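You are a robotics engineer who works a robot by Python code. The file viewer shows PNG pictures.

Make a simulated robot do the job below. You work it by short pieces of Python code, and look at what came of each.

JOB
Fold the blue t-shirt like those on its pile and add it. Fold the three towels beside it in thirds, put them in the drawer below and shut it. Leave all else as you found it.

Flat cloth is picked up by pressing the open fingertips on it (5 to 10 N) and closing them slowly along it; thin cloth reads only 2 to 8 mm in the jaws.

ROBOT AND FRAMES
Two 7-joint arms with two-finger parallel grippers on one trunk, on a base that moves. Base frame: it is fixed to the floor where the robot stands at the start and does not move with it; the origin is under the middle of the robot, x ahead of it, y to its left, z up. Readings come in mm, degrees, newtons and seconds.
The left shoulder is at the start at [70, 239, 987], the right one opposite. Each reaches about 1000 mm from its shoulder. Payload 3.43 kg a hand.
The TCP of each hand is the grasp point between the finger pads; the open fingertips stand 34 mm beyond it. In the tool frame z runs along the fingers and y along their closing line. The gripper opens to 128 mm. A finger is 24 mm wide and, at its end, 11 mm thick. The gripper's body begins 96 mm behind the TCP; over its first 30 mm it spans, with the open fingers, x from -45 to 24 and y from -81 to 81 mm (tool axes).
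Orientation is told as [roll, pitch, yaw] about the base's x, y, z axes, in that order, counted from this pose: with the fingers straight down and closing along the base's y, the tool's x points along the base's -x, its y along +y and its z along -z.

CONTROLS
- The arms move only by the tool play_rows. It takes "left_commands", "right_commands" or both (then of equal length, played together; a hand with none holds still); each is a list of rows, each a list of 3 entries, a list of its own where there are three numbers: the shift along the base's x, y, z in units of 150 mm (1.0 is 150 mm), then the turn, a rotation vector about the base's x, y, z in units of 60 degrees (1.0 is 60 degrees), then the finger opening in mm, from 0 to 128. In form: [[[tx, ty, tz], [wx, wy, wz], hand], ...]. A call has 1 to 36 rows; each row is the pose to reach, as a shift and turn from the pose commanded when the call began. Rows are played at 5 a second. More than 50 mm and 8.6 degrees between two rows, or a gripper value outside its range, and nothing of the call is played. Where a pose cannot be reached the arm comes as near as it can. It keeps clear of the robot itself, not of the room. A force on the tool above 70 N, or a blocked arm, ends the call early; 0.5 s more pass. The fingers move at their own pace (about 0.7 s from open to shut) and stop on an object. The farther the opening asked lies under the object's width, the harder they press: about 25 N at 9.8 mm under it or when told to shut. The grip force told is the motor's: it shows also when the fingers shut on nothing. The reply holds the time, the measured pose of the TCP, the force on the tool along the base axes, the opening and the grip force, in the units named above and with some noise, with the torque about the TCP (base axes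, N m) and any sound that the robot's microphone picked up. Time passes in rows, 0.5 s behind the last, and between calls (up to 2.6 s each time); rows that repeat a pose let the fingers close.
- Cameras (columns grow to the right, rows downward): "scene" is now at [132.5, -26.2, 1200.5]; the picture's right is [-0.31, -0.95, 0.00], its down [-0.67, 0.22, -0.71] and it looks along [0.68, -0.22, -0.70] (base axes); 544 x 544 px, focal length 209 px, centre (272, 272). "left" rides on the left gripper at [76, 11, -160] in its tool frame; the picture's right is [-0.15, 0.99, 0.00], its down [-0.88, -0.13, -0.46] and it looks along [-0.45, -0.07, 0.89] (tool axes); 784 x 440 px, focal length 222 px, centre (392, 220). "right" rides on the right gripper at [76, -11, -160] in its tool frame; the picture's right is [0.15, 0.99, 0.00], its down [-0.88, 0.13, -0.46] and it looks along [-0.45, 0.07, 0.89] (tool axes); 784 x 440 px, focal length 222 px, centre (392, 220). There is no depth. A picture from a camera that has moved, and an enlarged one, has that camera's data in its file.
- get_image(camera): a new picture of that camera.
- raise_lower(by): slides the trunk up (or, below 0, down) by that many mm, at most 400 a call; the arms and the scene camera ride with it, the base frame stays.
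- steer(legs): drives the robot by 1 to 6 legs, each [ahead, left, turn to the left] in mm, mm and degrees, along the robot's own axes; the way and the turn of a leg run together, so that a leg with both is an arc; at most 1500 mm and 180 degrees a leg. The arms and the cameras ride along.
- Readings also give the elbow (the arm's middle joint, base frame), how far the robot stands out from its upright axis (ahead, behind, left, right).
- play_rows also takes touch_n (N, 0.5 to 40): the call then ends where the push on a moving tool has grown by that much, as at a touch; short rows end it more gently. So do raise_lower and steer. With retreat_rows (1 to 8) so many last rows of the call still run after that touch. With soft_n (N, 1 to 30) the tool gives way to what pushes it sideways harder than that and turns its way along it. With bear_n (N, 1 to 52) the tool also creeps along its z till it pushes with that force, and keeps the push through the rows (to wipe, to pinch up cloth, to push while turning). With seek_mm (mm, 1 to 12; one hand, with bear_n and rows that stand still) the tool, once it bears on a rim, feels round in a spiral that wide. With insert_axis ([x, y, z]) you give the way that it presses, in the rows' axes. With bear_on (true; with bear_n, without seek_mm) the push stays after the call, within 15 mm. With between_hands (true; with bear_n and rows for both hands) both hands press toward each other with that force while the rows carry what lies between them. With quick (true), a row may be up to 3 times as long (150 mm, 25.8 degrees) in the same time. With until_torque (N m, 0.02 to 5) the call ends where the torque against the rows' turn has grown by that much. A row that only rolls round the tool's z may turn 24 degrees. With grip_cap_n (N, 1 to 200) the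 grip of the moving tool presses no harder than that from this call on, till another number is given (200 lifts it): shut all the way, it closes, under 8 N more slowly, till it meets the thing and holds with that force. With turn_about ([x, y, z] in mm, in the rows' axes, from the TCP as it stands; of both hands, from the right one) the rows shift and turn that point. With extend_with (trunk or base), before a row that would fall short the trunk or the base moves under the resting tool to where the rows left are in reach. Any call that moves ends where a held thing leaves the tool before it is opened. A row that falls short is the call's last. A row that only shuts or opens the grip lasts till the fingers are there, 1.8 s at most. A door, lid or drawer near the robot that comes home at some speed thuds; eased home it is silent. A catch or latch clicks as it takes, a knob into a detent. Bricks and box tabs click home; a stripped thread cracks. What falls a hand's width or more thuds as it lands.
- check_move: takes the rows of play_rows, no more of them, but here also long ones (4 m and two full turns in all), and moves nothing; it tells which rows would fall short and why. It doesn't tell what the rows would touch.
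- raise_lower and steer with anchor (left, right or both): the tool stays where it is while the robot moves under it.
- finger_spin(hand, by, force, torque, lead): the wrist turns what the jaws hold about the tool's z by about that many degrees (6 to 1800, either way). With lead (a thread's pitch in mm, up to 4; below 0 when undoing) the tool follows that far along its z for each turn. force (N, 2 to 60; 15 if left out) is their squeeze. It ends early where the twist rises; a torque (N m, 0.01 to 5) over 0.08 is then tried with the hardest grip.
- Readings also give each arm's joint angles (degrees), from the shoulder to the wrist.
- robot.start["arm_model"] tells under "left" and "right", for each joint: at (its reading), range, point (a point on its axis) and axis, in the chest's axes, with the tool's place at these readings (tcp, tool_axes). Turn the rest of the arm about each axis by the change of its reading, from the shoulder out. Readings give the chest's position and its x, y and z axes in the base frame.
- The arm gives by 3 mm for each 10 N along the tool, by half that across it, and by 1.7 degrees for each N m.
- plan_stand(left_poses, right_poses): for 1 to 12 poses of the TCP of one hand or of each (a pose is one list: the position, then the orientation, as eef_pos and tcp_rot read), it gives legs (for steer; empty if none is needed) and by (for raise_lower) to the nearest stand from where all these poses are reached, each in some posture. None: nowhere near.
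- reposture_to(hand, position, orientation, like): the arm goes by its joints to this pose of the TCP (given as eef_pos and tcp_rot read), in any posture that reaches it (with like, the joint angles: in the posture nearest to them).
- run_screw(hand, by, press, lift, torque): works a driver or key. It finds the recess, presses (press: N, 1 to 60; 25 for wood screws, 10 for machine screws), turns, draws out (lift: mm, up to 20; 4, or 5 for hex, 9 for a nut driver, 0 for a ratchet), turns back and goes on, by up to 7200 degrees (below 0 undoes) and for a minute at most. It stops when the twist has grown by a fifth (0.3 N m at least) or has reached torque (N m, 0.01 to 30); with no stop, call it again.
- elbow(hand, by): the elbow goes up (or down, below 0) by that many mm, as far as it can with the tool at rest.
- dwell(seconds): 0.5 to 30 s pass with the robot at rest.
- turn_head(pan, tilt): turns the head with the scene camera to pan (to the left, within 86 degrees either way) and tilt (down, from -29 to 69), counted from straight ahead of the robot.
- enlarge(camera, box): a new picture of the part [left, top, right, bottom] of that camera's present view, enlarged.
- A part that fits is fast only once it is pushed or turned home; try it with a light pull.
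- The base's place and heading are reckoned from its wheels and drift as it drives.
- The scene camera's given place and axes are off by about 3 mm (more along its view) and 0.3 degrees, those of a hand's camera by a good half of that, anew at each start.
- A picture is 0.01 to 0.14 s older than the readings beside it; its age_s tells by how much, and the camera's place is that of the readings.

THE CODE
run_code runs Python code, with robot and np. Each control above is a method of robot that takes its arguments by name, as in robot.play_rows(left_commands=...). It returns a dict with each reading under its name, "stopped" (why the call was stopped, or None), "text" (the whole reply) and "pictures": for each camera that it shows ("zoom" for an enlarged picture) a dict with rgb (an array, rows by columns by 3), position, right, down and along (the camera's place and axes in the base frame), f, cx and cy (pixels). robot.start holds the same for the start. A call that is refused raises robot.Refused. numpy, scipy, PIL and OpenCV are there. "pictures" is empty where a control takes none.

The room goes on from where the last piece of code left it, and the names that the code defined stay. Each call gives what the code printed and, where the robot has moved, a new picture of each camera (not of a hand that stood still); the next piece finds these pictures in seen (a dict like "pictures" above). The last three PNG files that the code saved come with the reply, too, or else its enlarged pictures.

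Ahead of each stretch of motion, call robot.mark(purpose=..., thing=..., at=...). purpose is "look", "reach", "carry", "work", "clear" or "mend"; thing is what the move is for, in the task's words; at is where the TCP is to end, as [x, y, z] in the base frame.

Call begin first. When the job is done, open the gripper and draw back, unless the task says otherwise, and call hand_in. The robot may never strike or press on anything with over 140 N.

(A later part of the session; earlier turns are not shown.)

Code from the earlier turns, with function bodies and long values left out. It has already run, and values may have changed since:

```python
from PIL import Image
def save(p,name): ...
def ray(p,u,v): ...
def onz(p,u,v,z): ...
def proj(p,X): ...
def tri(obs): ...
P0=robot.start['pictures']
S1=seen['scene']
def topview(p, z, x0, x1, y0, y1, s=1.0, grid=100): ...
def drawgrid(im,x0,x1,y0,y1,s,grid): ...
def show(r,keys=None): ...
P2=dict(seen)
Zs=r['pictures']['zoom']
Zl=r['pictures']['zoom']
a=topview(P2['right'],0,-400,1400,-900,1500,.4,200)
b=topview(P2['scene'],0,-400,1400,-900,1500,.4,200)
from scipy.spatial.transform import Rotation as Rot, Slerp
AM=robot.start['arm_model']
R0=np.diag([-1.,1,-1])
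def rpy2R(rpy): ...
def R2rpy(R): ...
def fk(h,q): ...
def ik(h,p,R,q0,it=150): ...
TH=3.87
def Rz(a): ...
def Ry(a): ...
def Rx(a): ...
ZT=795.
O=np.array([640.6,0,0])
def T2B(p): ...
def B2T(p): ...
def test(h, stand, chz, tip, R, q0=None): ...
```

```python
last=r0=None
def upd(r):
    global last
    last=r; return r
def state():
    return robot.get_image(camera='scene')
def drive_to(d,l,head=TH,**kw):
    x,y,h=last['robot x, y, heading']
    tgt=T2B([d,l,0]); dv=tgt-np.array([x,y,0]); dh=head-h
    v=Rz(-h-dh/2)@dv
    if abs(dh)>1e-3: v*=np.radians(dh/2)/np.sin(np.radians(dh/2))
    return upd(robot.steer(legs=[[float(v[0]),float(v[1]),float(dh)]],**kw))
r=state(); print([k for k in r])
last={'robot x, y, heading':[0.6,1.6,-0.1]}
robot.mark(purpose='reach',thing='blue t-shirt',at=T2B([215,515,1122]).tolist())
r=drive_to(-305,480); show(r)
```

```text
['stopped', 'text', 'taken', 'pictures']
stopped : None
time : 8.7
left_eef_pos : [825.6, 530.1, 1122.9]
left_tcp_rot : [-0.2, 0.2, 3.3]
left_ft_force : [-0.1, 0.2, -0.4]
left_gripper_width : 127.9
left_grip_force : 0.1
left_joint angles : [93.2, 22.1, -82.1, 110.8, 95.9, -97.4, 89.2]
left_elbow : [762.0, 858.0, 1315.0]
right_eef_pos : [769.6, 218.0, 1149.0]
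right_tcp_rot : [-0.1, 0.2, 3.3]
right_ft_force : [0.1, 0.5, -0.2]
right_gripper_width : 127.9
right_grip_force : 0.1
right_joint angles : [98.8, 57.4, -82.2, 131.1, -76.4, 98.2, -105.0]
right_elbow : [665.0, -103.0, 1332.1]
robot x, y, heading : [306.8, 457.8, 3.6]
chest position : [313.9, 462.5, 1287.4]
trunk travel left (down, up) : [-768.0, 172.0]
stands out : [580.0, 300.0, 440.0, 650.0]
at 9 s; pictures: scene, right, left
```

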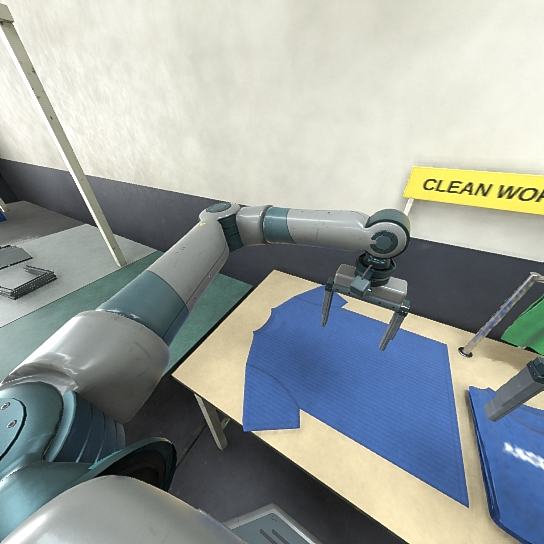

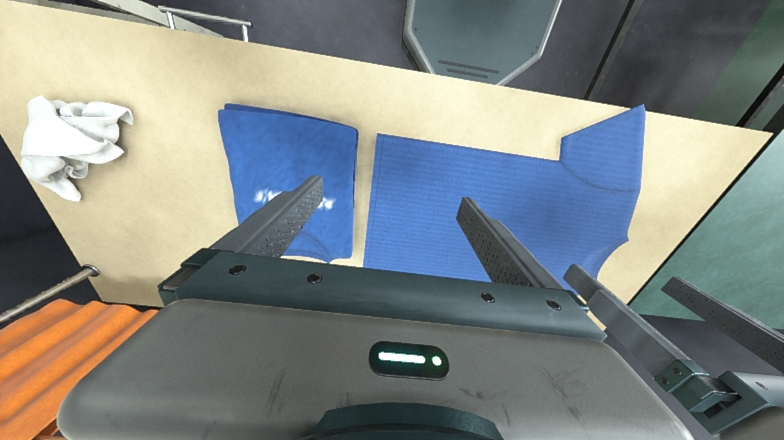

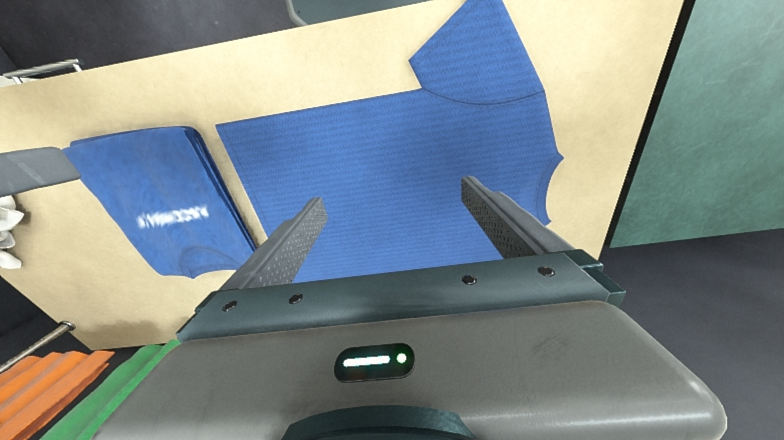

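```python
P3=dict(seen)
def toT(p):
    q=dict(p); q['position']=B2T(p['position'])
    for k in ['right','down','along']: q[k]=Rz(-TH)@np.array(p[k])
    return q
def tv(p,z,d0,d1,l0,l1,s=1.,grid=50): return topview(toT(p),z,d0,d1,l0,l1,s,grid)
def zoom(cam,box): return robot.enlarge(camera=cam,box=[int(b) for b in box])['pictures']['zoom']
def sv(im,n): Image.fromarray(im).save(n)
Zl3=zoom('left',[40,100,300,300]); Zr3=zoom('right',[0,70,400,290])
save(Zl3,'z1.png'); save(Zr3,'z2.png')
sv(np.vstack([tv(P3['left'],ZT,-50,780,-300,1100,.7,100),tv(P3['scene'],ZT,-50,780,-300,1100,.7,100)]),'t1.png')
print(tri([(toT(P3['left']),216,125),(toT(P3['right']),377,134),(toT(P3['scene']),468,507)]))
print(tri([(toT(P3['left']),409,61),(toT(P3['right']),561,139),(toT(P3['scene']),299,428)]))
```

```text
(array([121.7, 174.2, 799.9]), [np.float64(1.648510901056232), np.float64(1.4658550772971561), np.float64(2.393040381215946)])
(array([ 76.2, 572.2, 794.8]), [np.float64(2.5551354693851276), np.float64(2.126224838119646), np.float64(2.39778401870631)])
at 9 s; pictures: z1.png, z2.png, t1.png
```

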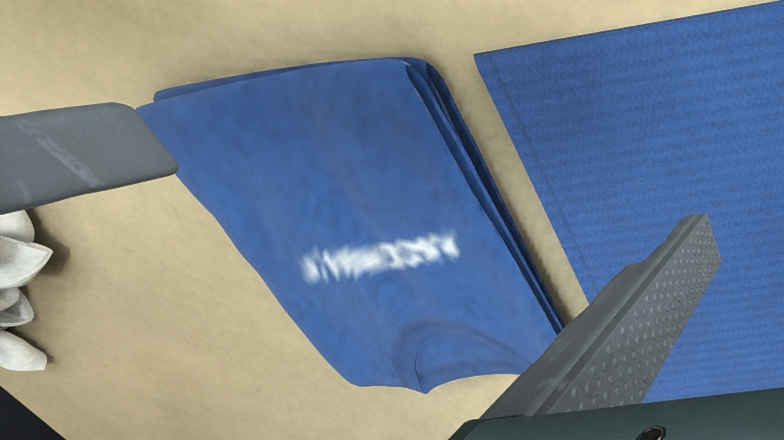

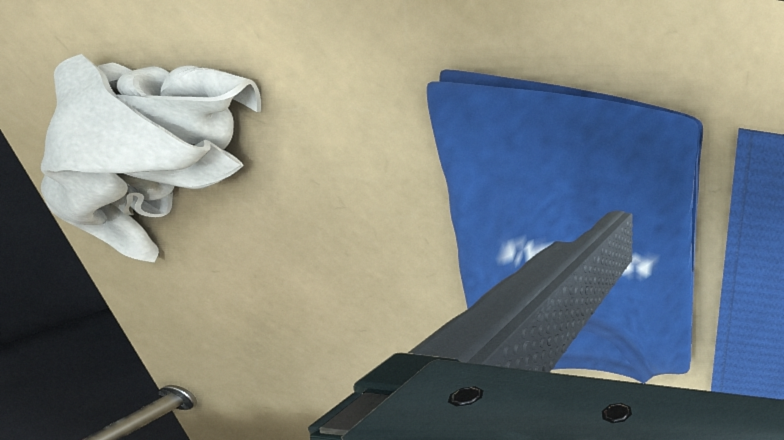

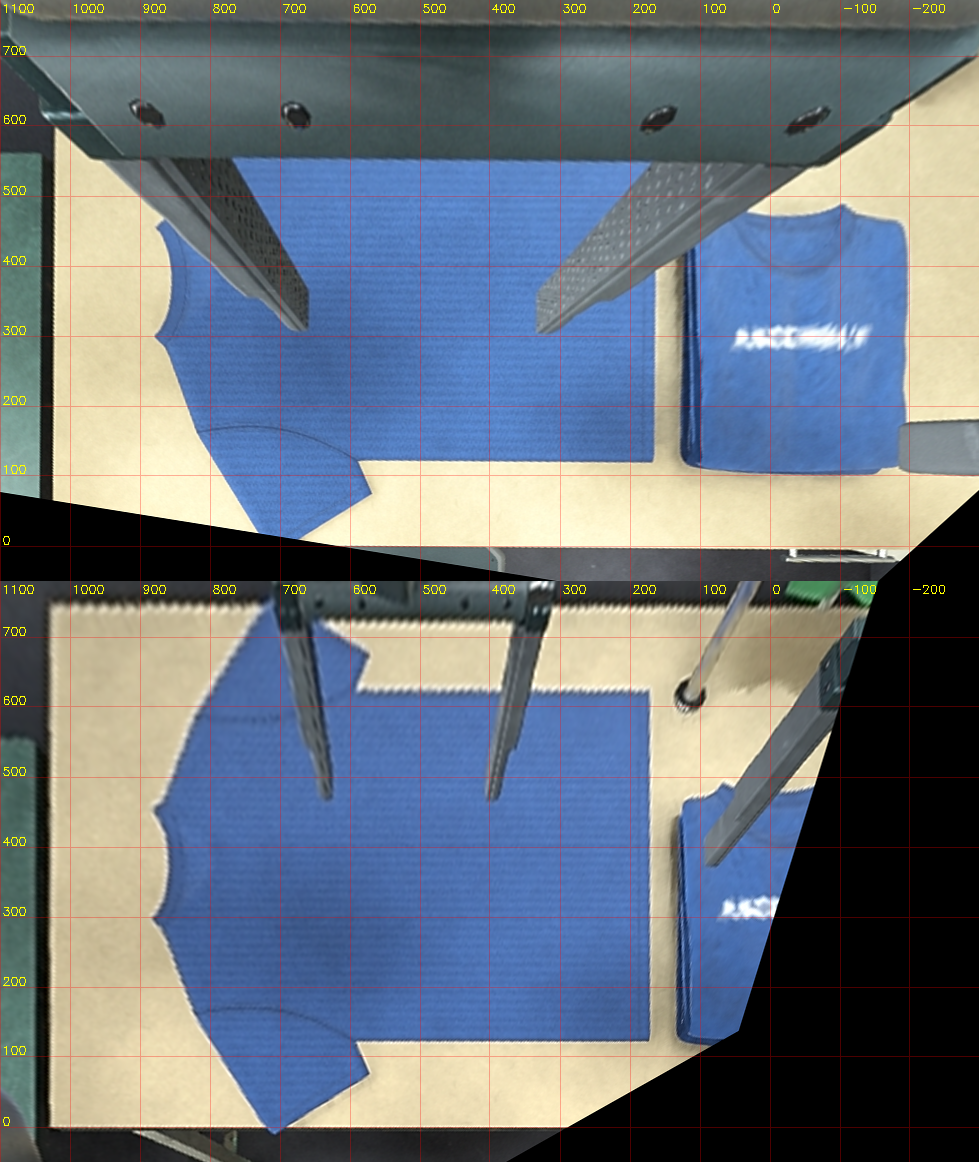

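```python
L_,R_=toT(Zl3),toT(Zr3)
print('nearL',tri([(L_,408,62),(R_,699,123)]))
print('nearR',tri([(L_,135,108),(R_,428,86)]))
print('printL',tri([(L_,457,246),(R_,654,265)]))
print('printR',tri([(L_,305,266),(R_,501,252)]))
print('neckL',tri([(toT(P3['scene']),489,388),(R_,646,382)]))
sv(np.hstack([tv(Zl3,828,50,550,-220,200,1.2),tv(Zr3,828,50,550,-220,200,1.2)]),'t1.png')
print(B2T([*last['robot x, y, heading'][:2],0]))
RY=Rz(-90)@R0
for h,tip,pit in [('left',(50,700,ZT),0),('right',(160,195,ZT),0),('left',(240,700,ZT+150),10),('left',(410,700,ZT+15),20),('right',(290,195,ZT+15),35)]:
    print(h,tip,pit,test(h,(-302,479),1287,tip,Ry(pit)@RY,last[h+'_joint angles']))
```

```text
nearL (array([118.1, 132.9, 828.2]), [np.float64(0.2663774415332298), np.float64(0.2663774415332356)])
nearR (array([ 117.6, -135.1,  828.5]), [np.float64(3.291139441703064), np.float64(3.2911394417031135)])
printL (array([282.7,  91. , 836. ]), [np.float64(2.436811726842301), np.float64(2.4368117268423055)])
printR (array([285.6, -84.3, 833.6]), [np.float64(3.1308688903751243), np.float64(3.130868890375261)])
neckL (array([473.1,  78.2, 812. ]), [np.float64(0.1619964549123681), np.float64(0.161996454912184)])
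[-302.1  479.3    0. ]
left (50, 700, 795.0) 0 (array([  64.1,   50. , -105.7,  135.8,   52.5,  -78.9,    1.9]), np.float64(0.0), np.float64(0.0), array([  35.2, 1027.1, 1149.2]))
right (160, 195, 795.0) 0 (array([  63.2,   55.1,  -94.2,  118.9, -116.5,   75.3,  -22.2]), np.float64(0.2), np.float64(0.0), array([  11.4,  -92.1, 1164.6]))
left (240, 700, 945.0) 10 (array([ 77.9,  42.2, -85. , 104.8,  89.6, -94. , -27.5]), np.float64(0.1), np.float64(0.0), array([ 101.7,  982.9, 1220. ]))
left (410, 700, 810.0) 20 (array([ 72.7,   5.8, -88.9,  16.5,  89.5, -93.1, -79.3]), np.float64(0.2), np.float64(0.0), array([ 179.8,  730.4, 1161.7]))
right (290, 195, 810.0) 35 (array([ 72.2,  24.8, -98.9,  49. , -77. ,  99.2, -66.1]), np.float64(0.0), np.float64(0.0), array([ 151.2,   89.7, 1161.9]))
at 9 s; pictures: t1.png
```

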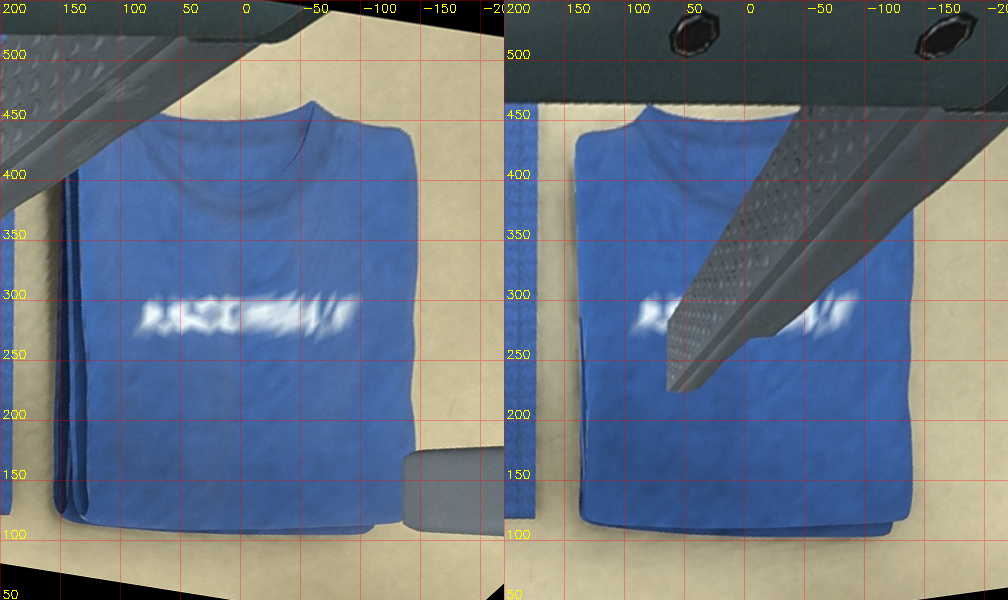

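```python
from scipy.interpolate import PchipInterpolator, CubicHermiteSpline
H=['left','right']
def cur(h):
    R=Rz(-TH)@rpy2R(last[h+'_tcp_rot']); p=B2T(last[h+'_eef_pos'])
    return p+34*R[:,2],R
gcmd={'left':128,'right':128}
def ori(yaw=0,py=0,rx=0): return Rx(rx)@Ry(py)@Rz(yaw)@R0
def plan(keys,v=42,w=7.5,ease=True,n=None):
    # keys: {hand:[(tip,R,grip),...]} in the table frame, same count for each hand; None keeps the former value
    hs=list(keys); K={}
    for h in hs:
        p,R=cur(h); L=[(p,R,gcmd[h])]
        for k in keys[h]:
            k=list(k)+[None]*(3-len(k))
            L.append((np.array(k[0],float) if k[0] is not None else L[-1][0],k[1] if k[1] is not None else L[-1][1],k[2] if k[2] is not None else L[-1][2]))
        K[h]=L
    m=len(K[hs[0]]); t=[0]
    for i in range(1,m):
        t.append(t[-1]+max([0.3]+[max(np.linalg.norm(K[h][i][0]-K[h][i-1][0])/v,np.degrees(Rot.from_matrix(K[h][i][1]@K[h][i-1][1].T).magnitude())/w) for h in hs]))
    t=np.array(t); tt=np.linspace(0,t[-1],600); D={}
    for h in hs:
        P=np.array([k[0] for k in K[h]]); Ri=K[h][0][1]
        V=np.array([Rot.from_matrix(k[1]@Ri.T).as_rotvec() for k in K[h]])
        G=np.array([k[2] for k in K[h]],float)
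        p=PchipInterpolator(t,P)(tt); rv=PchipInterpolator(t,V)(tt); g=np.interp(tt,t,G)
        R=Rot.from_rotvec(rv); tcp=p-34*(R.as_matrix()@Ri)[:,:,2]
        D[h]=(tcp,rv,g,R)
    ds=np.max([np.maximum(np.linalg.norm(np.diff(D[h][0],axis=0),axis=1)/v,np.degrees((D[h][3][1:]*D[h][3][:-1].inv()).magnitude())/w) for h in hs],axis=0)+1e-5
    s=np.r_[0,np.cumsum(ds)]
    N=n or int(np.ceil(s[-1]+(1.5 if ease else 0)))
    wt=np.ones(N)
    if ease and N>=4: wt[0]=.55;wt[-1]=.35;wt[-2]=.7
    ss=np.cumsum(wt)/wt.sum()*s[-1]; idx=np.interp(ss,s,np.arange(600))
    out={}
    for h in hs:
        f=lambda A:np.array([np.interp(idx,np.arange(600),A[:,j]) for j in range(A.shape[1])]).T
        tcp=f(D[h][0]);rv=f(D[h][1]);g=np.interp(idx,np.arange(600),D[h][2])
        sh=(tcp-D[h][0][0])@Rz(TH).T/150; rv=np.degrees(rv)@Rz(TH).T/60
        out[h]=[[sh[i].tolist(),rv[i].tolist(),float(np.clip(g[i],0,128))] for i in range(N)]
    return out
def args(rows): return {h+'_commands':rows[h] for h in rows}
def brief(r=None):
    r=r or last
    print('t',r['time'],'stopped',r['stopped'],'chest z',r['chest position'][2],'base',B2T([*r['robot x, y, heading'][:2],0])[:2],round(r['robot x, y, heading'][2]-TH,1))
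    for h in H:
        p,R=cur(h)
        print(' ',h,'tip',p,'rpy',R2rpy(R),'F',Rz(-TH)@np.array(r[h+'_ft_force']),'open',r[h+'_gripper_width'],'gf',r[h+'_grip_force'],'q',np.round(r[h+'_joint angles']).astype(int).tolist())
    for k in r:
        if k not in robot.start and k!='pictures': print('  ',k,':',r[k])
def play(rows,**kw):
    r=upd(robot.play_rows(**args(rows),**kw))
    for h in rows: gcmd[h]=rows[h][-1][2]
    brief(r); return r
def check(rows):
    r=robot.check_move(**args(rows)); print(len(list(rows.values())[0]),'rows:',r['text']); return r
def mark(purpose,thing,tip): robot.mark(purpose=purpose,thing=thing,at=(T2B(tip)+[0,0,34]).round(0).tolist())
RY=ori(-90)
rows=plan({'left':[((70,690,880),RY,52),((48,698,806),RY,52)],'right':[((158,195,880),RY,46),((160,190,806),RY,46)]})
c=check(rows); print({k:v for k,v in c.items() if k!='text'})
```

```text
17 rows: every row is in reach
{'stopped': None, 'every row is in reach': '', 'pictures': {}}
at 9 s; pictures: scene
```

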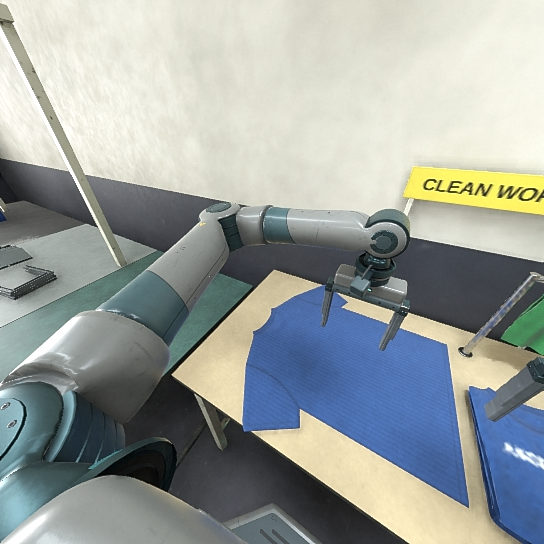

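```python
mark('reach','blue t-shirt, near sleeve and hem corner',(48,698,806))
r=play(rows)
```

```text
t 14.1 stopped None chest z 1287.4 base [-303.9  479.9] -0.5
  left tip [ 46.1 696.2 807.2] rpy [  0.   -0.1 -90.1] F [-0.  -0.1  0.2] open 52.6 gf 0.0 q [60, 51, -99, 138, 53, -84, 1]
  right tip [157.9 187.9 807. ] rpy [ -0.1  -0.2 -90. ] F [-0.2  0.2 -0.3] open 44.5 gf 0.1 q [70, 56, -100, 120, -114, 73, -21]
   left joints allow a turn about the tool's z of : [200.0, -200.0]
   right joints allow a turn about the tool's z of : [200.0, -160.0]
at 14 s; pictures: scene, right, left
```

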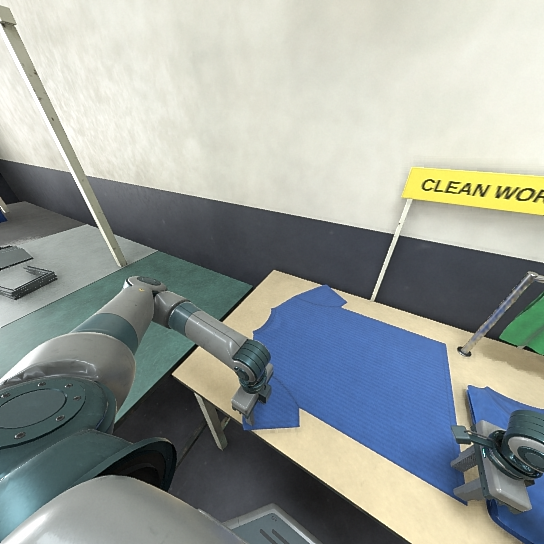

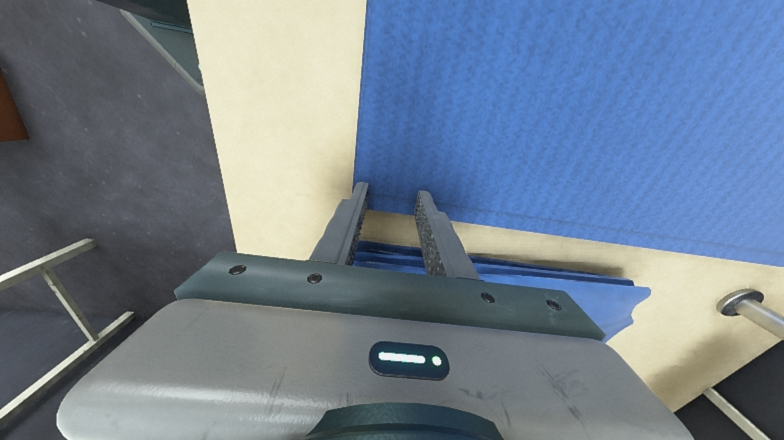

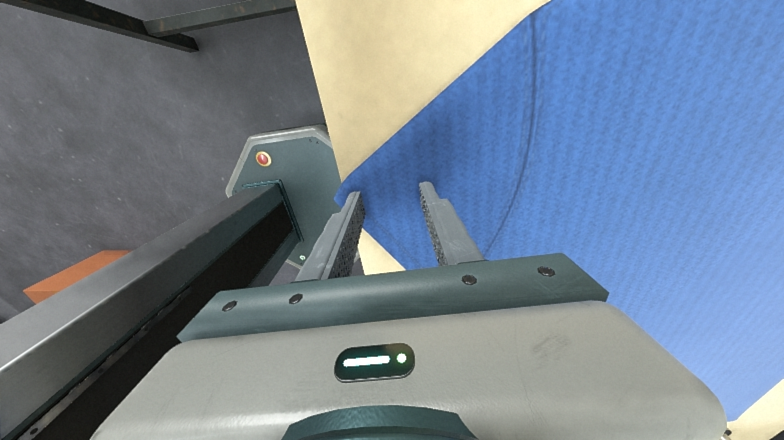

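```python
P4=dict(seen)
for z in (200,300): print('column front',onz(toT(P4['left']),283,182,z),onz(toT(P4['left']),302,236,z),'base front',onz(toT(P4['left']),325,127,z))
def still(hs,n): return {h:[[[0,0,0],[0,0,0],float(gcmd[h])] for i in range(n)] for h in hs}
def closing(shifts,n=8,pre=0,post=2):
    # shifts: {hand: table-frame shift of the TCP while closing}
    out={}
    for h,s in shifts.items():
        s=Rz(TH)@np.array(s,float)/150; g=gcmd[h]
        out[h]=[[[0,0,0],[0,0,0],float(g)] for i in range(pre)]+[[(s*min(1,(i+1)/n)).tolist(),[0,0,0],float(max(0,g*(1-(i+1)/n)))] for i in range(n+post)]
    return out
mark('reach','blue t-shirt, near sleeve and hem corner',(48,698,797))
r=play(still(H,7),bear_n=7,bear_on=True)
```

```text
column front [-382.   583.1  200. ] [-389.9  346.2  200. ] base front [-172.9  743.9  200. ]
column front [-327.2  606.8  300. ] [-334.1  399.5  300. ] base front [-144.2  747.5  300. ]
t 15.6 stopped None chest z 1287.5 base [-303.9  479.9] -0.5
  left tip [ 45.9 696.2 802.4] rpy [  0.1  -0.1 -90. ] F [ 0.5 -0.3  6.3] open 51.5 gf 0.1 q [59, 51, -99, 138, 52, -83, 1]
  right tip [157.6 188.1 802.3] rpy [  0.   -0.3 -90. ] F [-1.8  0.3  8.7] open 44.5 gf 0.1 q [69, 55, -100, 120, -115, 73, -21]
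   left_mean force : [0.12, 0.31, 4.35]
   left_still pressing with : 7
   right_mean force : [-0.91, 0.14, 4.63]
   right_still pressing with : 7
   left joints allow a turn about the tool's z of : [200.0, -200.0]
   right joints allow a turn about the tool's z of : [200.0, -160.0]
at 16 s; pictures: scene, right, left
```

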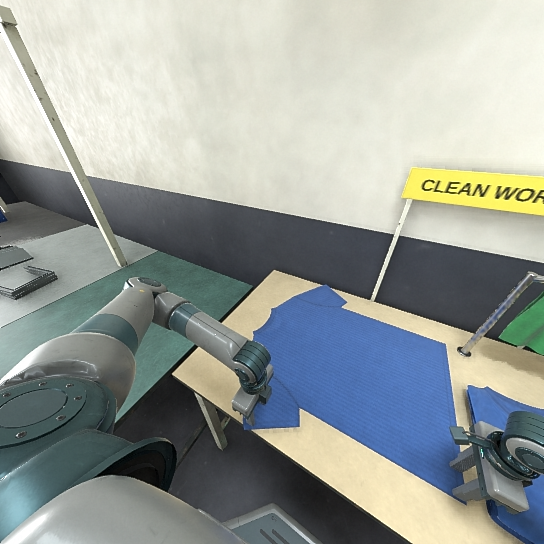

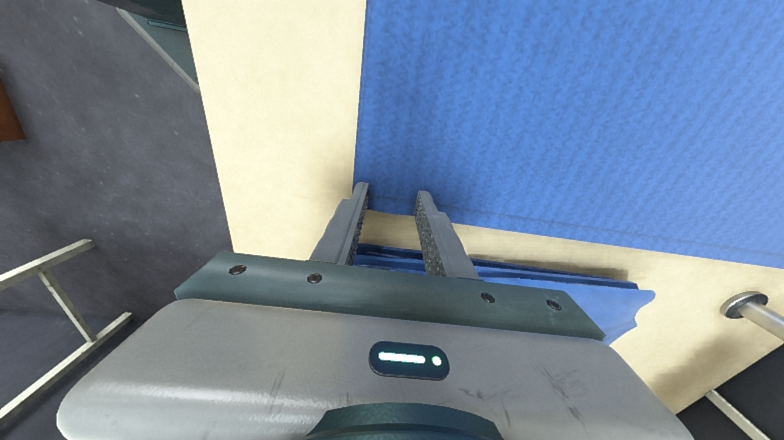

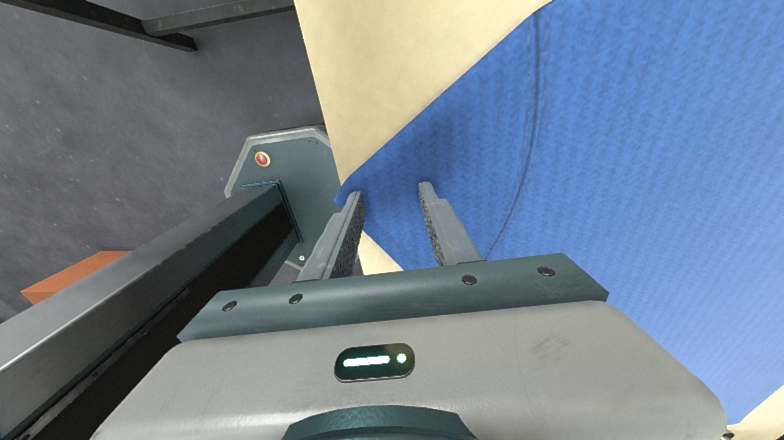

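```python
ZT=799.
r=play(closing({'left':(22,0,0),'right':(19,0,0)}),bear_n=7)
```

```text
t 18.0 stopped None chest z 1287.5 base [-304.   479.9] -0.5
  left tip [ 66.3 696.5 802.4] rpy [ -0.2   0.  -90. ] F [-2.7  0.2  7.6] open 3.5 gf 21.6 q [60, 50, -98, 134, 55, -82, -2]
  right tip [175.6 188.1 802.4] rpy [ -0.1  -0.3 -89.8] F [-2.9 -0.2  6.5] open 4.3 gf 25.3 q [70, 54, -100, 116, -113, 73, -24]
   left_mean force : [-2.39, -0.09, 6.88]
   right_mean force : [-2.79, -0.19, 6.84]
   left joints allow a turn about the tool's z of : [190.0, -200.0]
   right joints allow a turn about the tool's z of : [200.0, -150.0]
at 18 s; pictures: scene, right, left
```

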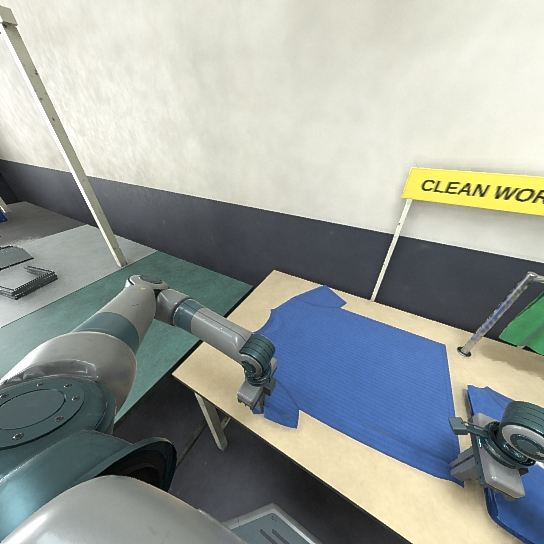

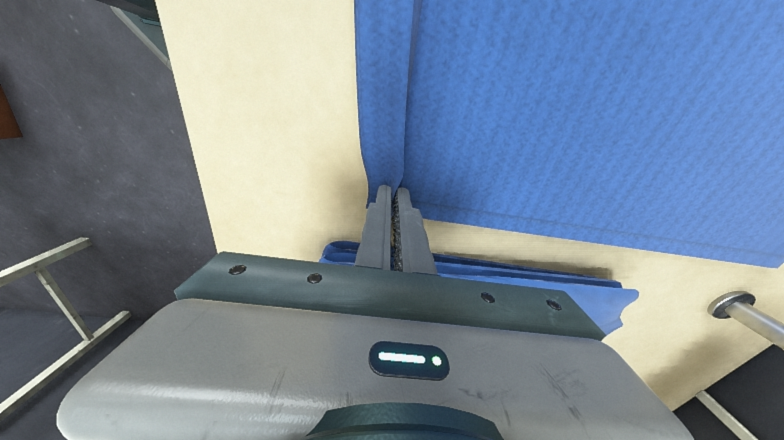

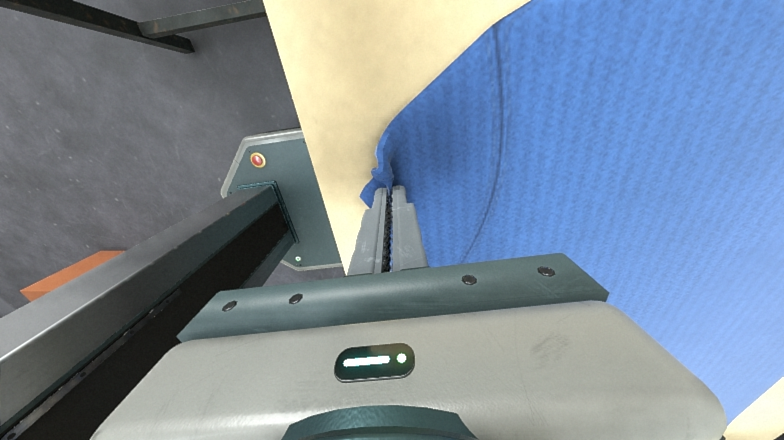

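```python
def arc(p0,p1,phis,hgt,R0_,tilt,axis='y',zend=None,k=0.85):
    p0=np.array(p0,float);p1=np.array(p1,float);out=[]
    for ph in phis:
        a=np.radians(ph); f=(1-np.cos(a))/2
        p=p0+(p1-p0)*f; p[2]+=hgt*np.sin(a)
        t=tilt*(ph/180)**1.5
        out.append((p,(Ry(t) if axis=='y' else Rx(t))@R0_))
    return out
pl,pr=cur('left')[0],cur('right')[0]
EL,ER=(399,697,814),(290,188,814)
phis=[20,45,70,95,120,145]
rows=plan({'left':arc(pl,EL,phis,135,RY,20),'right':arc(pr,ER,phis,48,RY,35)},v=28)
check(rows)
mark('work','fold the near side of the blue t-shirt',EL)
r=play(rows)
```

```text
16 rows: every row is in reach
t 21.8 stopped None chest z 1287.3 base [-303.9  479.9] -0.5
  left tip [370.7 696.9 888. ] rpy [-13.8  -0.1 -90. ] F [-0.6  0.  -0.2] open 3.5 gf 21.1 q [78, 28, -88, 68, 90, -93, -50]
  right tip [280.2 187.7 838.3] rpy [-24.9   0.1 -90.4] F [-0.1  0.5 -0.9] open 4.3 gf 25.1 q [75, 36, -95, 73, -83, 92, -53]
   left joints allow a turn about the tool's z of : [120.0, -220.0]
   right joints allow a turn about the tool's z of : [230.0, -110.0]
at 22 s; pictures: scene, right, left
```

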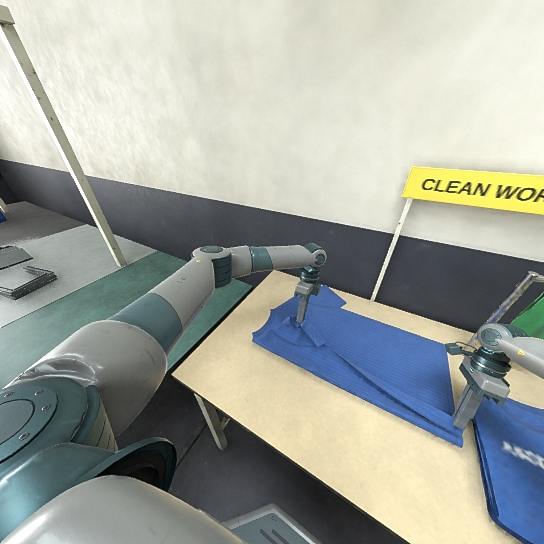

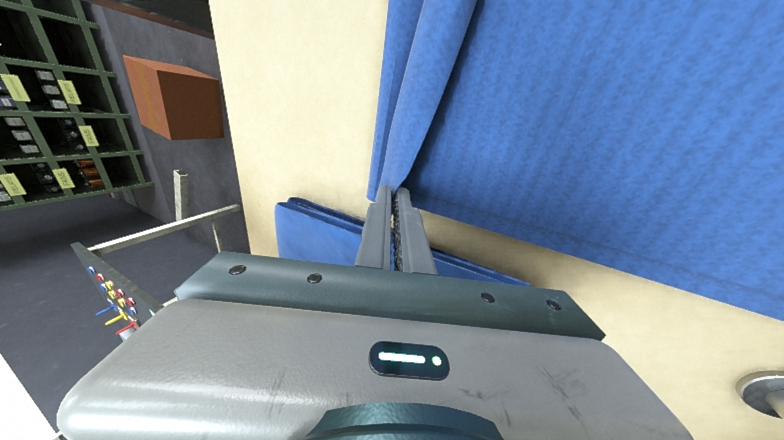

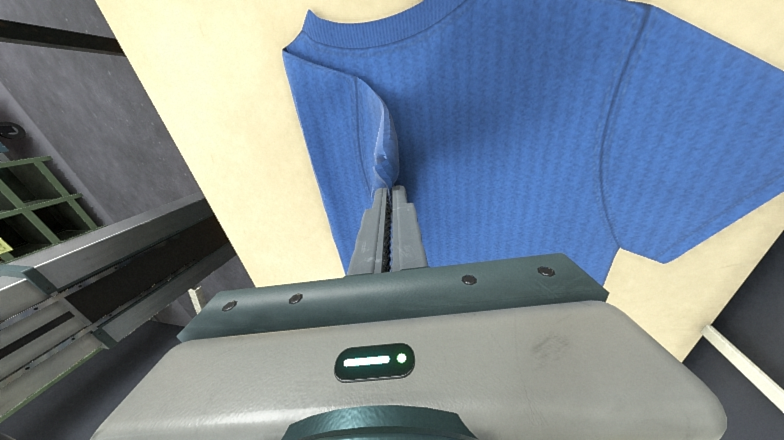

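```python
Z=zoom('scene',[240,260,500,520]); 
sv(np.vstack([tv(Z,ZT+4,100,780,100,950,1.1,50)]),'t1.png')
Z2=zoom('scene',[240,280,370,410]); save(Z2,'z1.png')
Z3=zoom('scene',[350,340,480,470]); save(Z3,'z2.png')
```

```text
at 22 s; pictures: t1.png, z1.png, z2.png
```

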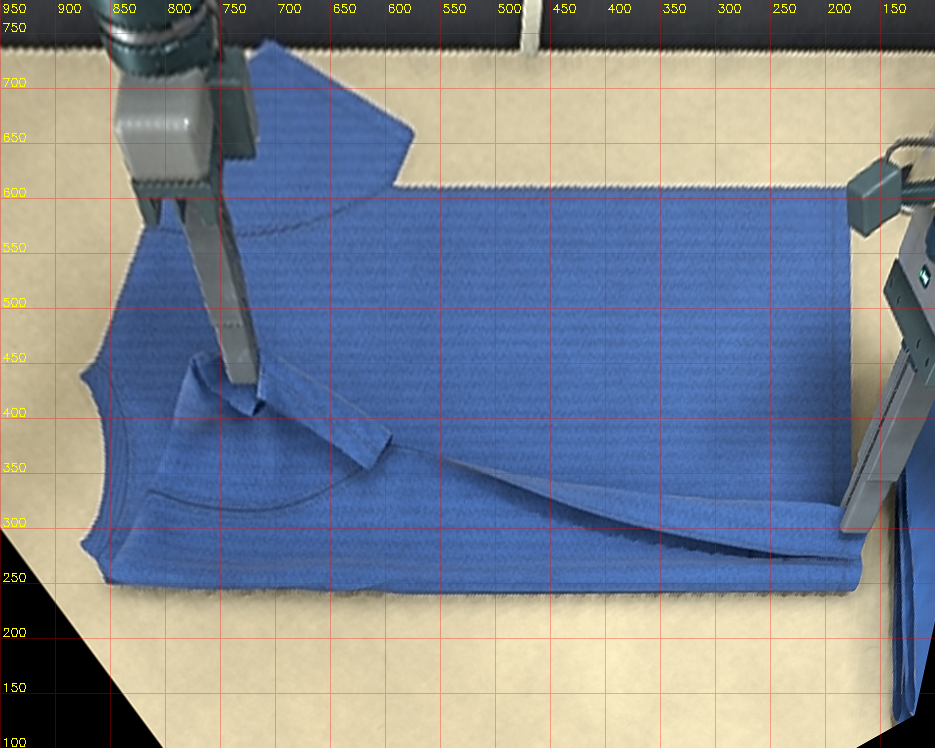

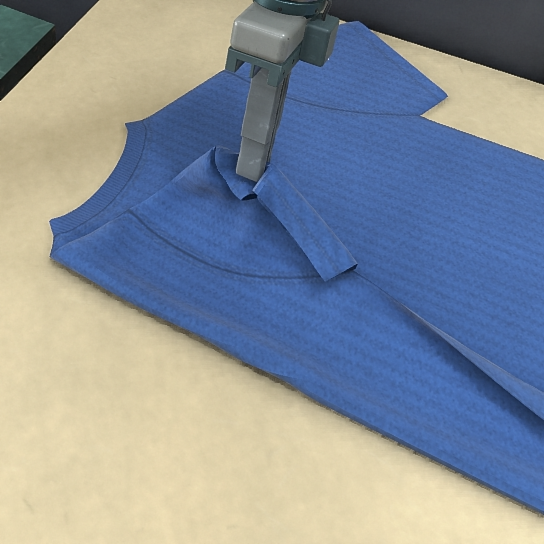

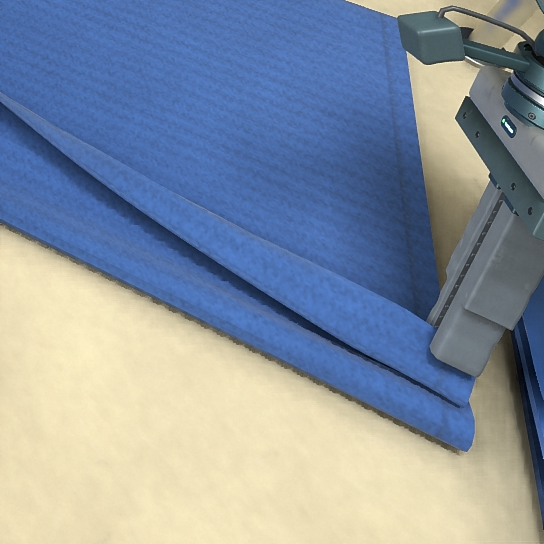

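```python
rows=plan({'left':[((394,697,850),Ry(18)@RY),((403,697,813),Ry(20)@RY)],'right':[((287,188,826),Ry(31)@RY),((291,188,813),Ry(35)@RY)]},v=22)
for h in H:
    l=rows[h][-1]
    rows[h]+= [[l[0],l[1],12.],[l[0],l[1],22.]]
check(rows)
r=play(rows)
```

```text
8 rows: every row is in reach
t 25.8 stopped None chest z 1287.3 base [-303.9  479.9] -0.5
  left tip [402.9 696.9 813.1] rpy [-20.3   0.  -90.1] F [-0.2  0.2 -0.8] open 21.4 gf 0.2 q [73, 13, -88, 32, 89, -94, -71]
  right tip [292.  188.1 814.9] rpy [-35.3   0.  -90.1] F [-0.8 -0.3  5.2] open 21.1 gf 0.2 q [72, 25, -96, 49, -79, 101, -66]
   left_mean force : [-0.19, 0.36, -0.27]
   right_mean force : [-0.6, 0.07, 4.68]
   left joints allow a turn about the tool's z of : [100.0, -240.0]
   right joints allow a turn about the tool's z of : [240.0, -100.0]
at 26 s; pictures: scene, right, left
```

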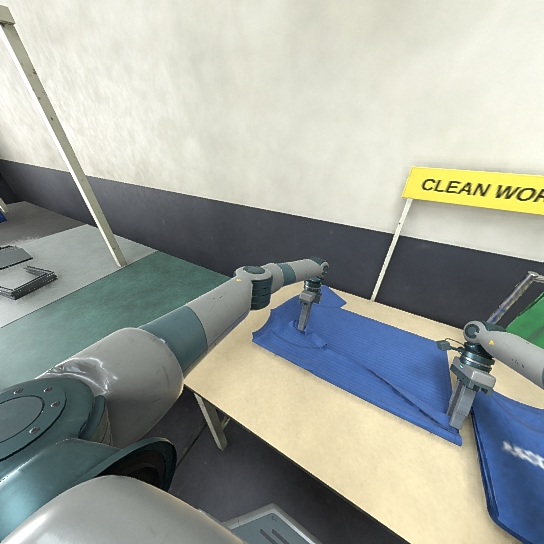

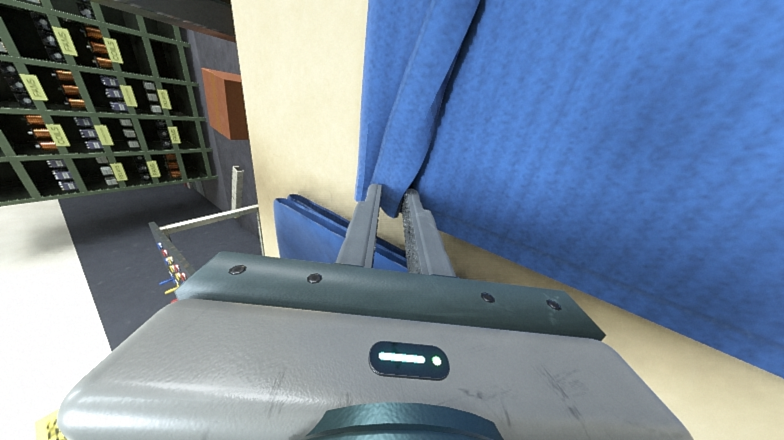

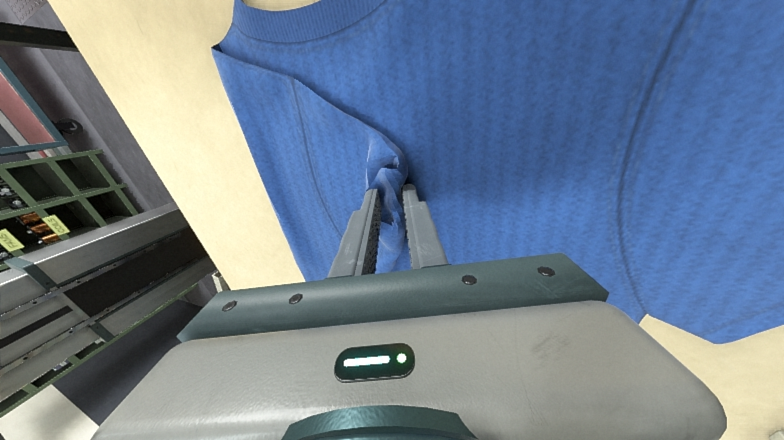

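```python
rows=plan({'left':[((418,697,824),Ry(16)@RY,26),((435,697,850),Ry(8)@RY,36),((440,697,905),RY,52)],
           'right':[((306,188,822),Ry(30)@RY,26),((335,192,835),Ry(18)@RY,34),((350,205,905),RY,46)]},v=25)
check(rows)
mark('clear','blue t-shirt, near side',(440,697,905))
r=play(rows)
P5={c:robot.get_image(camera=c)['pictures'][c] for c in ['scene','left','right']}
print('post base',tri([(toT(P4['right']),740,299),(toT(P4['scene']),464,352),(toT(P2['scene']),0,0)][:2]),onz(toT(P4['right']),740,299,803),onz(toT(P4['scene']),464,352,803))
print('post top',tri([(toT(P4['scene']),535,275),(toT(P0['scene']),123,77),(toT(S1),380,141)]))
Z=zoom('scene',[240,260,500,520]); 
sv(np.vstack([tv(Z,ZT+4,100,780,100,950,1.1,50)]),'t1.png')
```

```text
7 rows: every row is in reach
t 28.5 stopped None chest z 1286.4 base [-303.9  479.9] -0.5
  left tip [439.6 697.4 904.5] rpy [  0.1   0.1 -90.2] F [-0.2 -0.3 -0.5] open 50.3 gf 0.0 q [80, 28, -89, 68, 83, -83, -50]
  right tip [349.4 204.9 903.1] rpy [  0.   -0.1 -90. ] F [-0.1  0.1 -0.6] open 45.6 gf 0.1 q [83, 42, -96, 90, -96, 80, -41]
   left joints allow a turn about the tool's z of : [120.0, -220.0]
   right joints allow a turn about the tool's z of : [210.0, -130.0]
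post base (array([613.3, 114.7, 795.9]), [np.float64(0.6599685601439285), np.float64(0.6599685601439739)]) [597.5 119.2 803. ] [605.4 119.5 803. ]
post top (array([ 599. ,  120.5, 1166.2]), [np.float64(6.126490316524646), np.float64(2.947460177817044), np.float64(8.417019785530789)])
at 28 s; pictures: scene, right, left, t1.png
```

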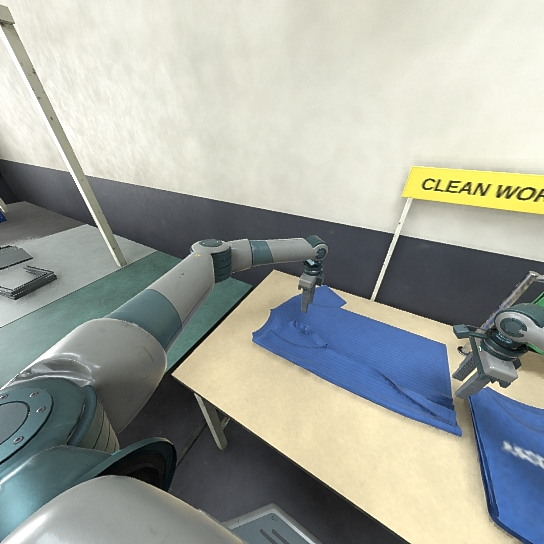

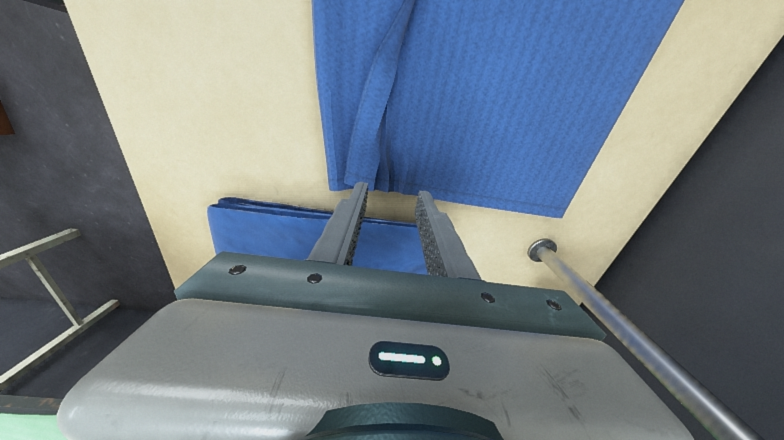

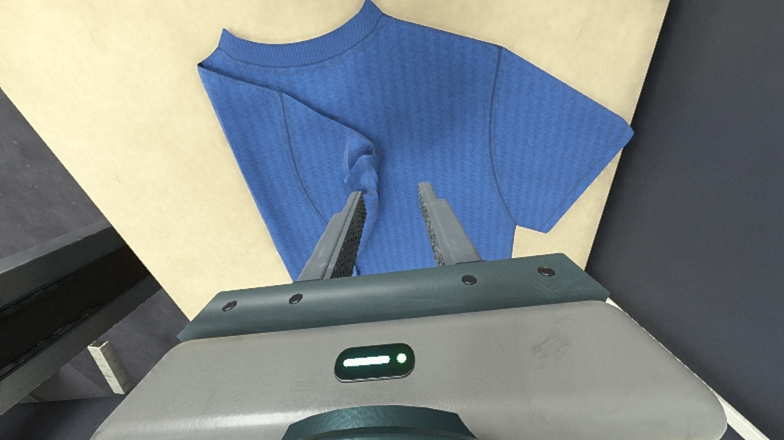

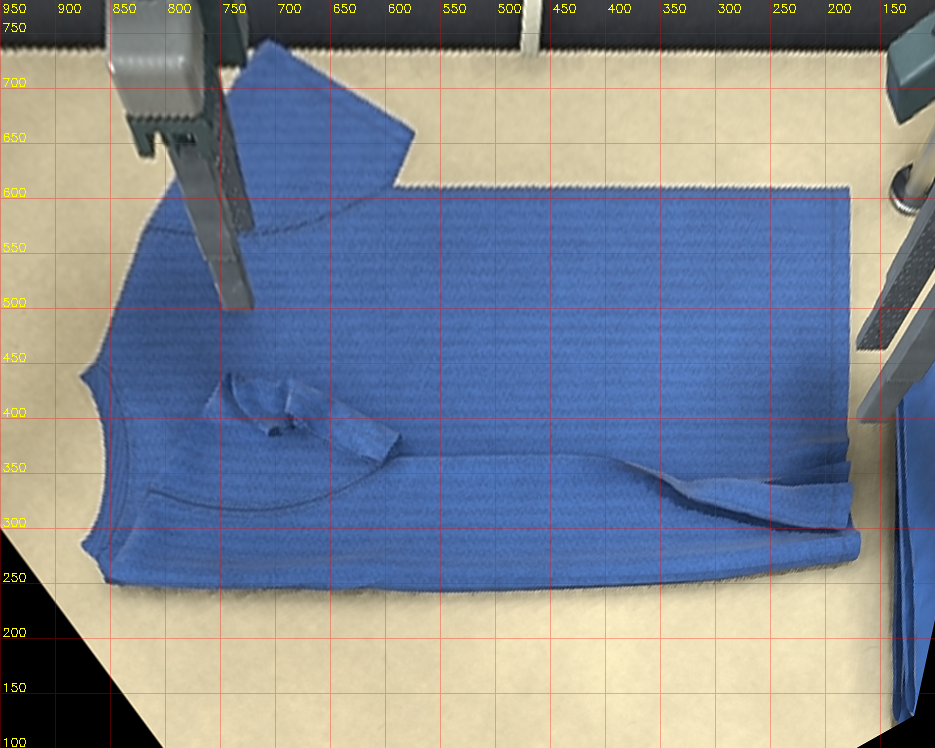

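```python
def linefit(obs):
    # line along l: solve (d,z)
    A=[];b=[]
    for p,u,v in obs:
        o,d=ray(toT(p),u,v); n=np.array([d[2],-d[0]]); n/=np.linalg.norm(n); A.append(n);b.append(n@o[[0,2]])
    x=np.linalg.lstsq(np.array(A),np.array(b),rcond=None)[0]; return x,np.array(A)@x-np.array(b)
print('wall paint line',linefit([(P0['scene'],50,83),(P0['scene'],350,78),(S1,200,135),(P2['scene'],200,187),(P2['scene'],100,173),(P5['scene'],350,229),(P5['scene'],480,254)]))
print('sign',tri([(toT(S1),306,102),(toT(P2['scene']),301,171),(toT(P5['scene']),402,198)]),tri([(toT(S1),306,75),(toT(P2['scene']),302,151),(toT(P5['scene']),412,166)]))
print('far hem',onz(toT(P5['right']),563,217,802),'tip',onz(toT(P5['left']),633,132,802),'pit',onz(toT(P5['left']),516,226,802),'neck',onz(toT(P5['left']),224,28,802),'fold',onz(toT(P5['left']),198,66,803),onz(toT(P5['right']),329,190,803),onz(toT(P5['right']),313,10,803))
print('post',tri([(toT(P5['right']),542,250),(toT(P4['right']),740,299)]), 'post line',[onz(toT(P5['right']),770,422,z) for z in (1000,1030,1060)])
for sd,sl in [(-100,480),(-80,490),(-80,520)]:
  for h,tip,R in [('left',(700,697,802),RY),('right',(587,205,802),Rx(-12)@RY),('left',(348,697,815),Ry(-25)@RY),('right',(460,205,815),Ry(-25)@RY)]:
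    print(sd,sl,h,tip,test(h,(sd,sl),1287,tip,R,last[h+'_joint angles']))
```

```text
wall paint line (array([ 696.8, 1154.8]), array([-1.2, -4.1,  8. , -7.1, -2.6,  3.1,  4. ]))
sign (array([ 714.7,  493.4, 1301.5]), [np.float64(0.5151141660983409), np.float64(1.4659821198332754), np.float64(1.9348219999560063)]) (array([ 716.9,  498.6, 1399.2]), [np.float64(4.5160178703972935), np.float64(2.47823491880324), np.float64(2.4107545476363086)])
far hem [610.6 173.6 802. ] tip [744.5 700.3 802. ] pit [613.4 585.  802. ] neck [288.9 871.7 802. ] fold [245.1 845.  803. ] [266.7 165.7 803. ] [247.5 354.4 803. ]
post (array([609. , 113.6, 798.7]), [np.float64(2.0106432946831068), np.float64(2.0106432946831028)]) post line [array([ 720.1,   76.3, 1000. ]), array([ 601.5,  140. , 1030. ]), array([ 482.8,  203.7, 1060. ])]
-100 480 left (700, 697, 802) (array([ 72.9,   9.8, -88.1,  26.2,  83.4, -74.7, -72.9]), np.float64(0.2), np.float64(0.0), array([ 380.8,  760.9, 1164.4]))
-100 480 right (587, 205, 802) (array([  76.2,   29.6, -101.9,   73.4, -104.9,   77.8,  -41.4]), np.float64(0.0), np.float64(0.0), array([ 347.1,   57.7, 1190.5]))
-100 480 left (348, 697, 815) (array([  58.1,   50.1, -101.3,  137.5,   24.5,  -84.2,    5.3]), np.float64(0.0), np.float64(0.0), array([ 222.2, 1028.6, 1124.6]))
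-100 480 right (460, 205, 815) (array([  67.6,   54.3, -102. ,  121.1, -143.8,   66.5,   -8. ]), np.float64(0.1), np.float64(0.0), array([ 224.2,  -87.7, 1177.8]))
-80 490 left (700, 697, 802) (array([ 72.6,  15. , -89.1,  40.1,  81.8, -75.1, -64. ]), np.float64(0.0), np.float64(0.0), array([ 394.6,  810.1, 1163.2]))
-80 490 right (587, 205, 802) (array([  76.2,   32.6, -102.3,   78.6, -105.9,   77.9,  -38.9]), np.float64(0.0), np.float64(0.0), array([ 357.2,   47.7, 1192.7]))
-80 490 left (348, 697, 815) (array([  57. ,   48.6, -102.6,  140. ,   22.5,  -87.5,    7.9]), np.float64(0.0), np.float64(0.0), array([ 245.6, 1030.4, 1114.7]))
-80 490 right (460, 205, 815) (array([  66.6,   56.7, -102.3,  124. , -145.6,   66.8,   -7.2]), np.float64(0.0), np.float64(0.0), array([ 229. ,  -89.2, 1178.8]))
-80 520 left (700, 697, 802) (array([ 72.7,  12.2, -89.3,  39. ,  81.5, -75.2, -62.2]), np.float64(0.0), np.float64(0.0), array([ 397.9,  819.3, 1162.5]))
-80 520 right (587, 205, 802) (array([  76.2,   35.3, -102.2,   78.6, -106. ,   77.1,  -41.5]), np.float64(0.0), np.float64(0.0), array([ 347.3,   60.1, 1194.8]))
-80 520 left (348, 697, 815) (array([  57.8,   43.2, -103.5,  139.2,   23.4,  -90.9,   11. ]), np.float64(0.0), np.float64(0.0), array([ 270.5, 1030.2, 1103.8]))
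-80 520 right (460, 205, 815) (array([  66.4,   60.5, -101.9,  123.2, -144.9,   63.5,  -10.6]), np.float64(0.0), np.float64(0.0), array([ 207.2,  -75.9, 1187.3]))
at 28 s; pictures: none, as the robot has not moved
```

```python
def edge_v(p,u,v,w=6):
    g=p['rgb'].astype(float).mean(2)[v-w:v+w+1,u-1:u+2].mean(1)
    d=np.abs(np.diff(g)); i=d.argmax(); a=max(i-1,0);b=min(i+2,len(d))
    return v-w+1+(np.arange(a,b)*d[a:b]).sum()/d[a:b].sum()
obs=[]
for p,pts in [(P0['scene'],[(35,83),(70,82),(100,82),(320,79),(350,78),(380,78)]),(S1,[(120,134),(200,136),(280,138),(340,139)]),(P2['scene'],[(20,163),(60,168),(120,176),(200,187),(280,197),(340,206)]),(P5['scene'],[(20,163),(80,175),(150,189),(250,209),(350,229),(420,243),(480,255)])]:
    for u,v in pts:
        vv=edge_v(p,u,v); obs.append((p,u+.5,vv))
print(linefit(obs))
from scipy.optimize import least_squares
def res(x):
    out=[]
    for p,u,v in obs:
        o,d=ray(toT(p),u,v); t=(x[0]-o[0]+x[2]*o[1])/(d[0]-x[2]*d[1]); out.append(((o+t*d)[2]-x[1])/t*209)
    return out
s=least_squares(res,[750,1150,0]); print(s.x.tolist(),s.fun)
Zw=zoom('left',[500,100,784,400]); save(Zw,'z1.png')
Zw2=zoom('scene',[340,180,480,320]); save(Zw2,'z2.png')
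```

```text
(array([ 741.5, 1153.1]), array([  1.6,   0.5,   0.8,  -1.6,  -3.9,  -3.4,   2.8,  -1.8,  -2.8,  -2.1,   5.8,   3.7,   3.1,   3.1,   2.1,   1.7,   8.8, -33.5,   6.3,   3. ,
         2. ,   1.7,   1.5]))
[752.6575800122835, 1151.849556443348, -0.004226399599695684] [ 0.4  0.2  0.3 -0.1 -0.4 -0.3  0.4 -0.1 -0.3 -0.2  0.4  0.4  0.3  0.3  0.1  0.   0.7 -2.7  0.8  0.4  0.  -0.2 -0.2]
at 28 s; pictures: z1.png, z2.png
```

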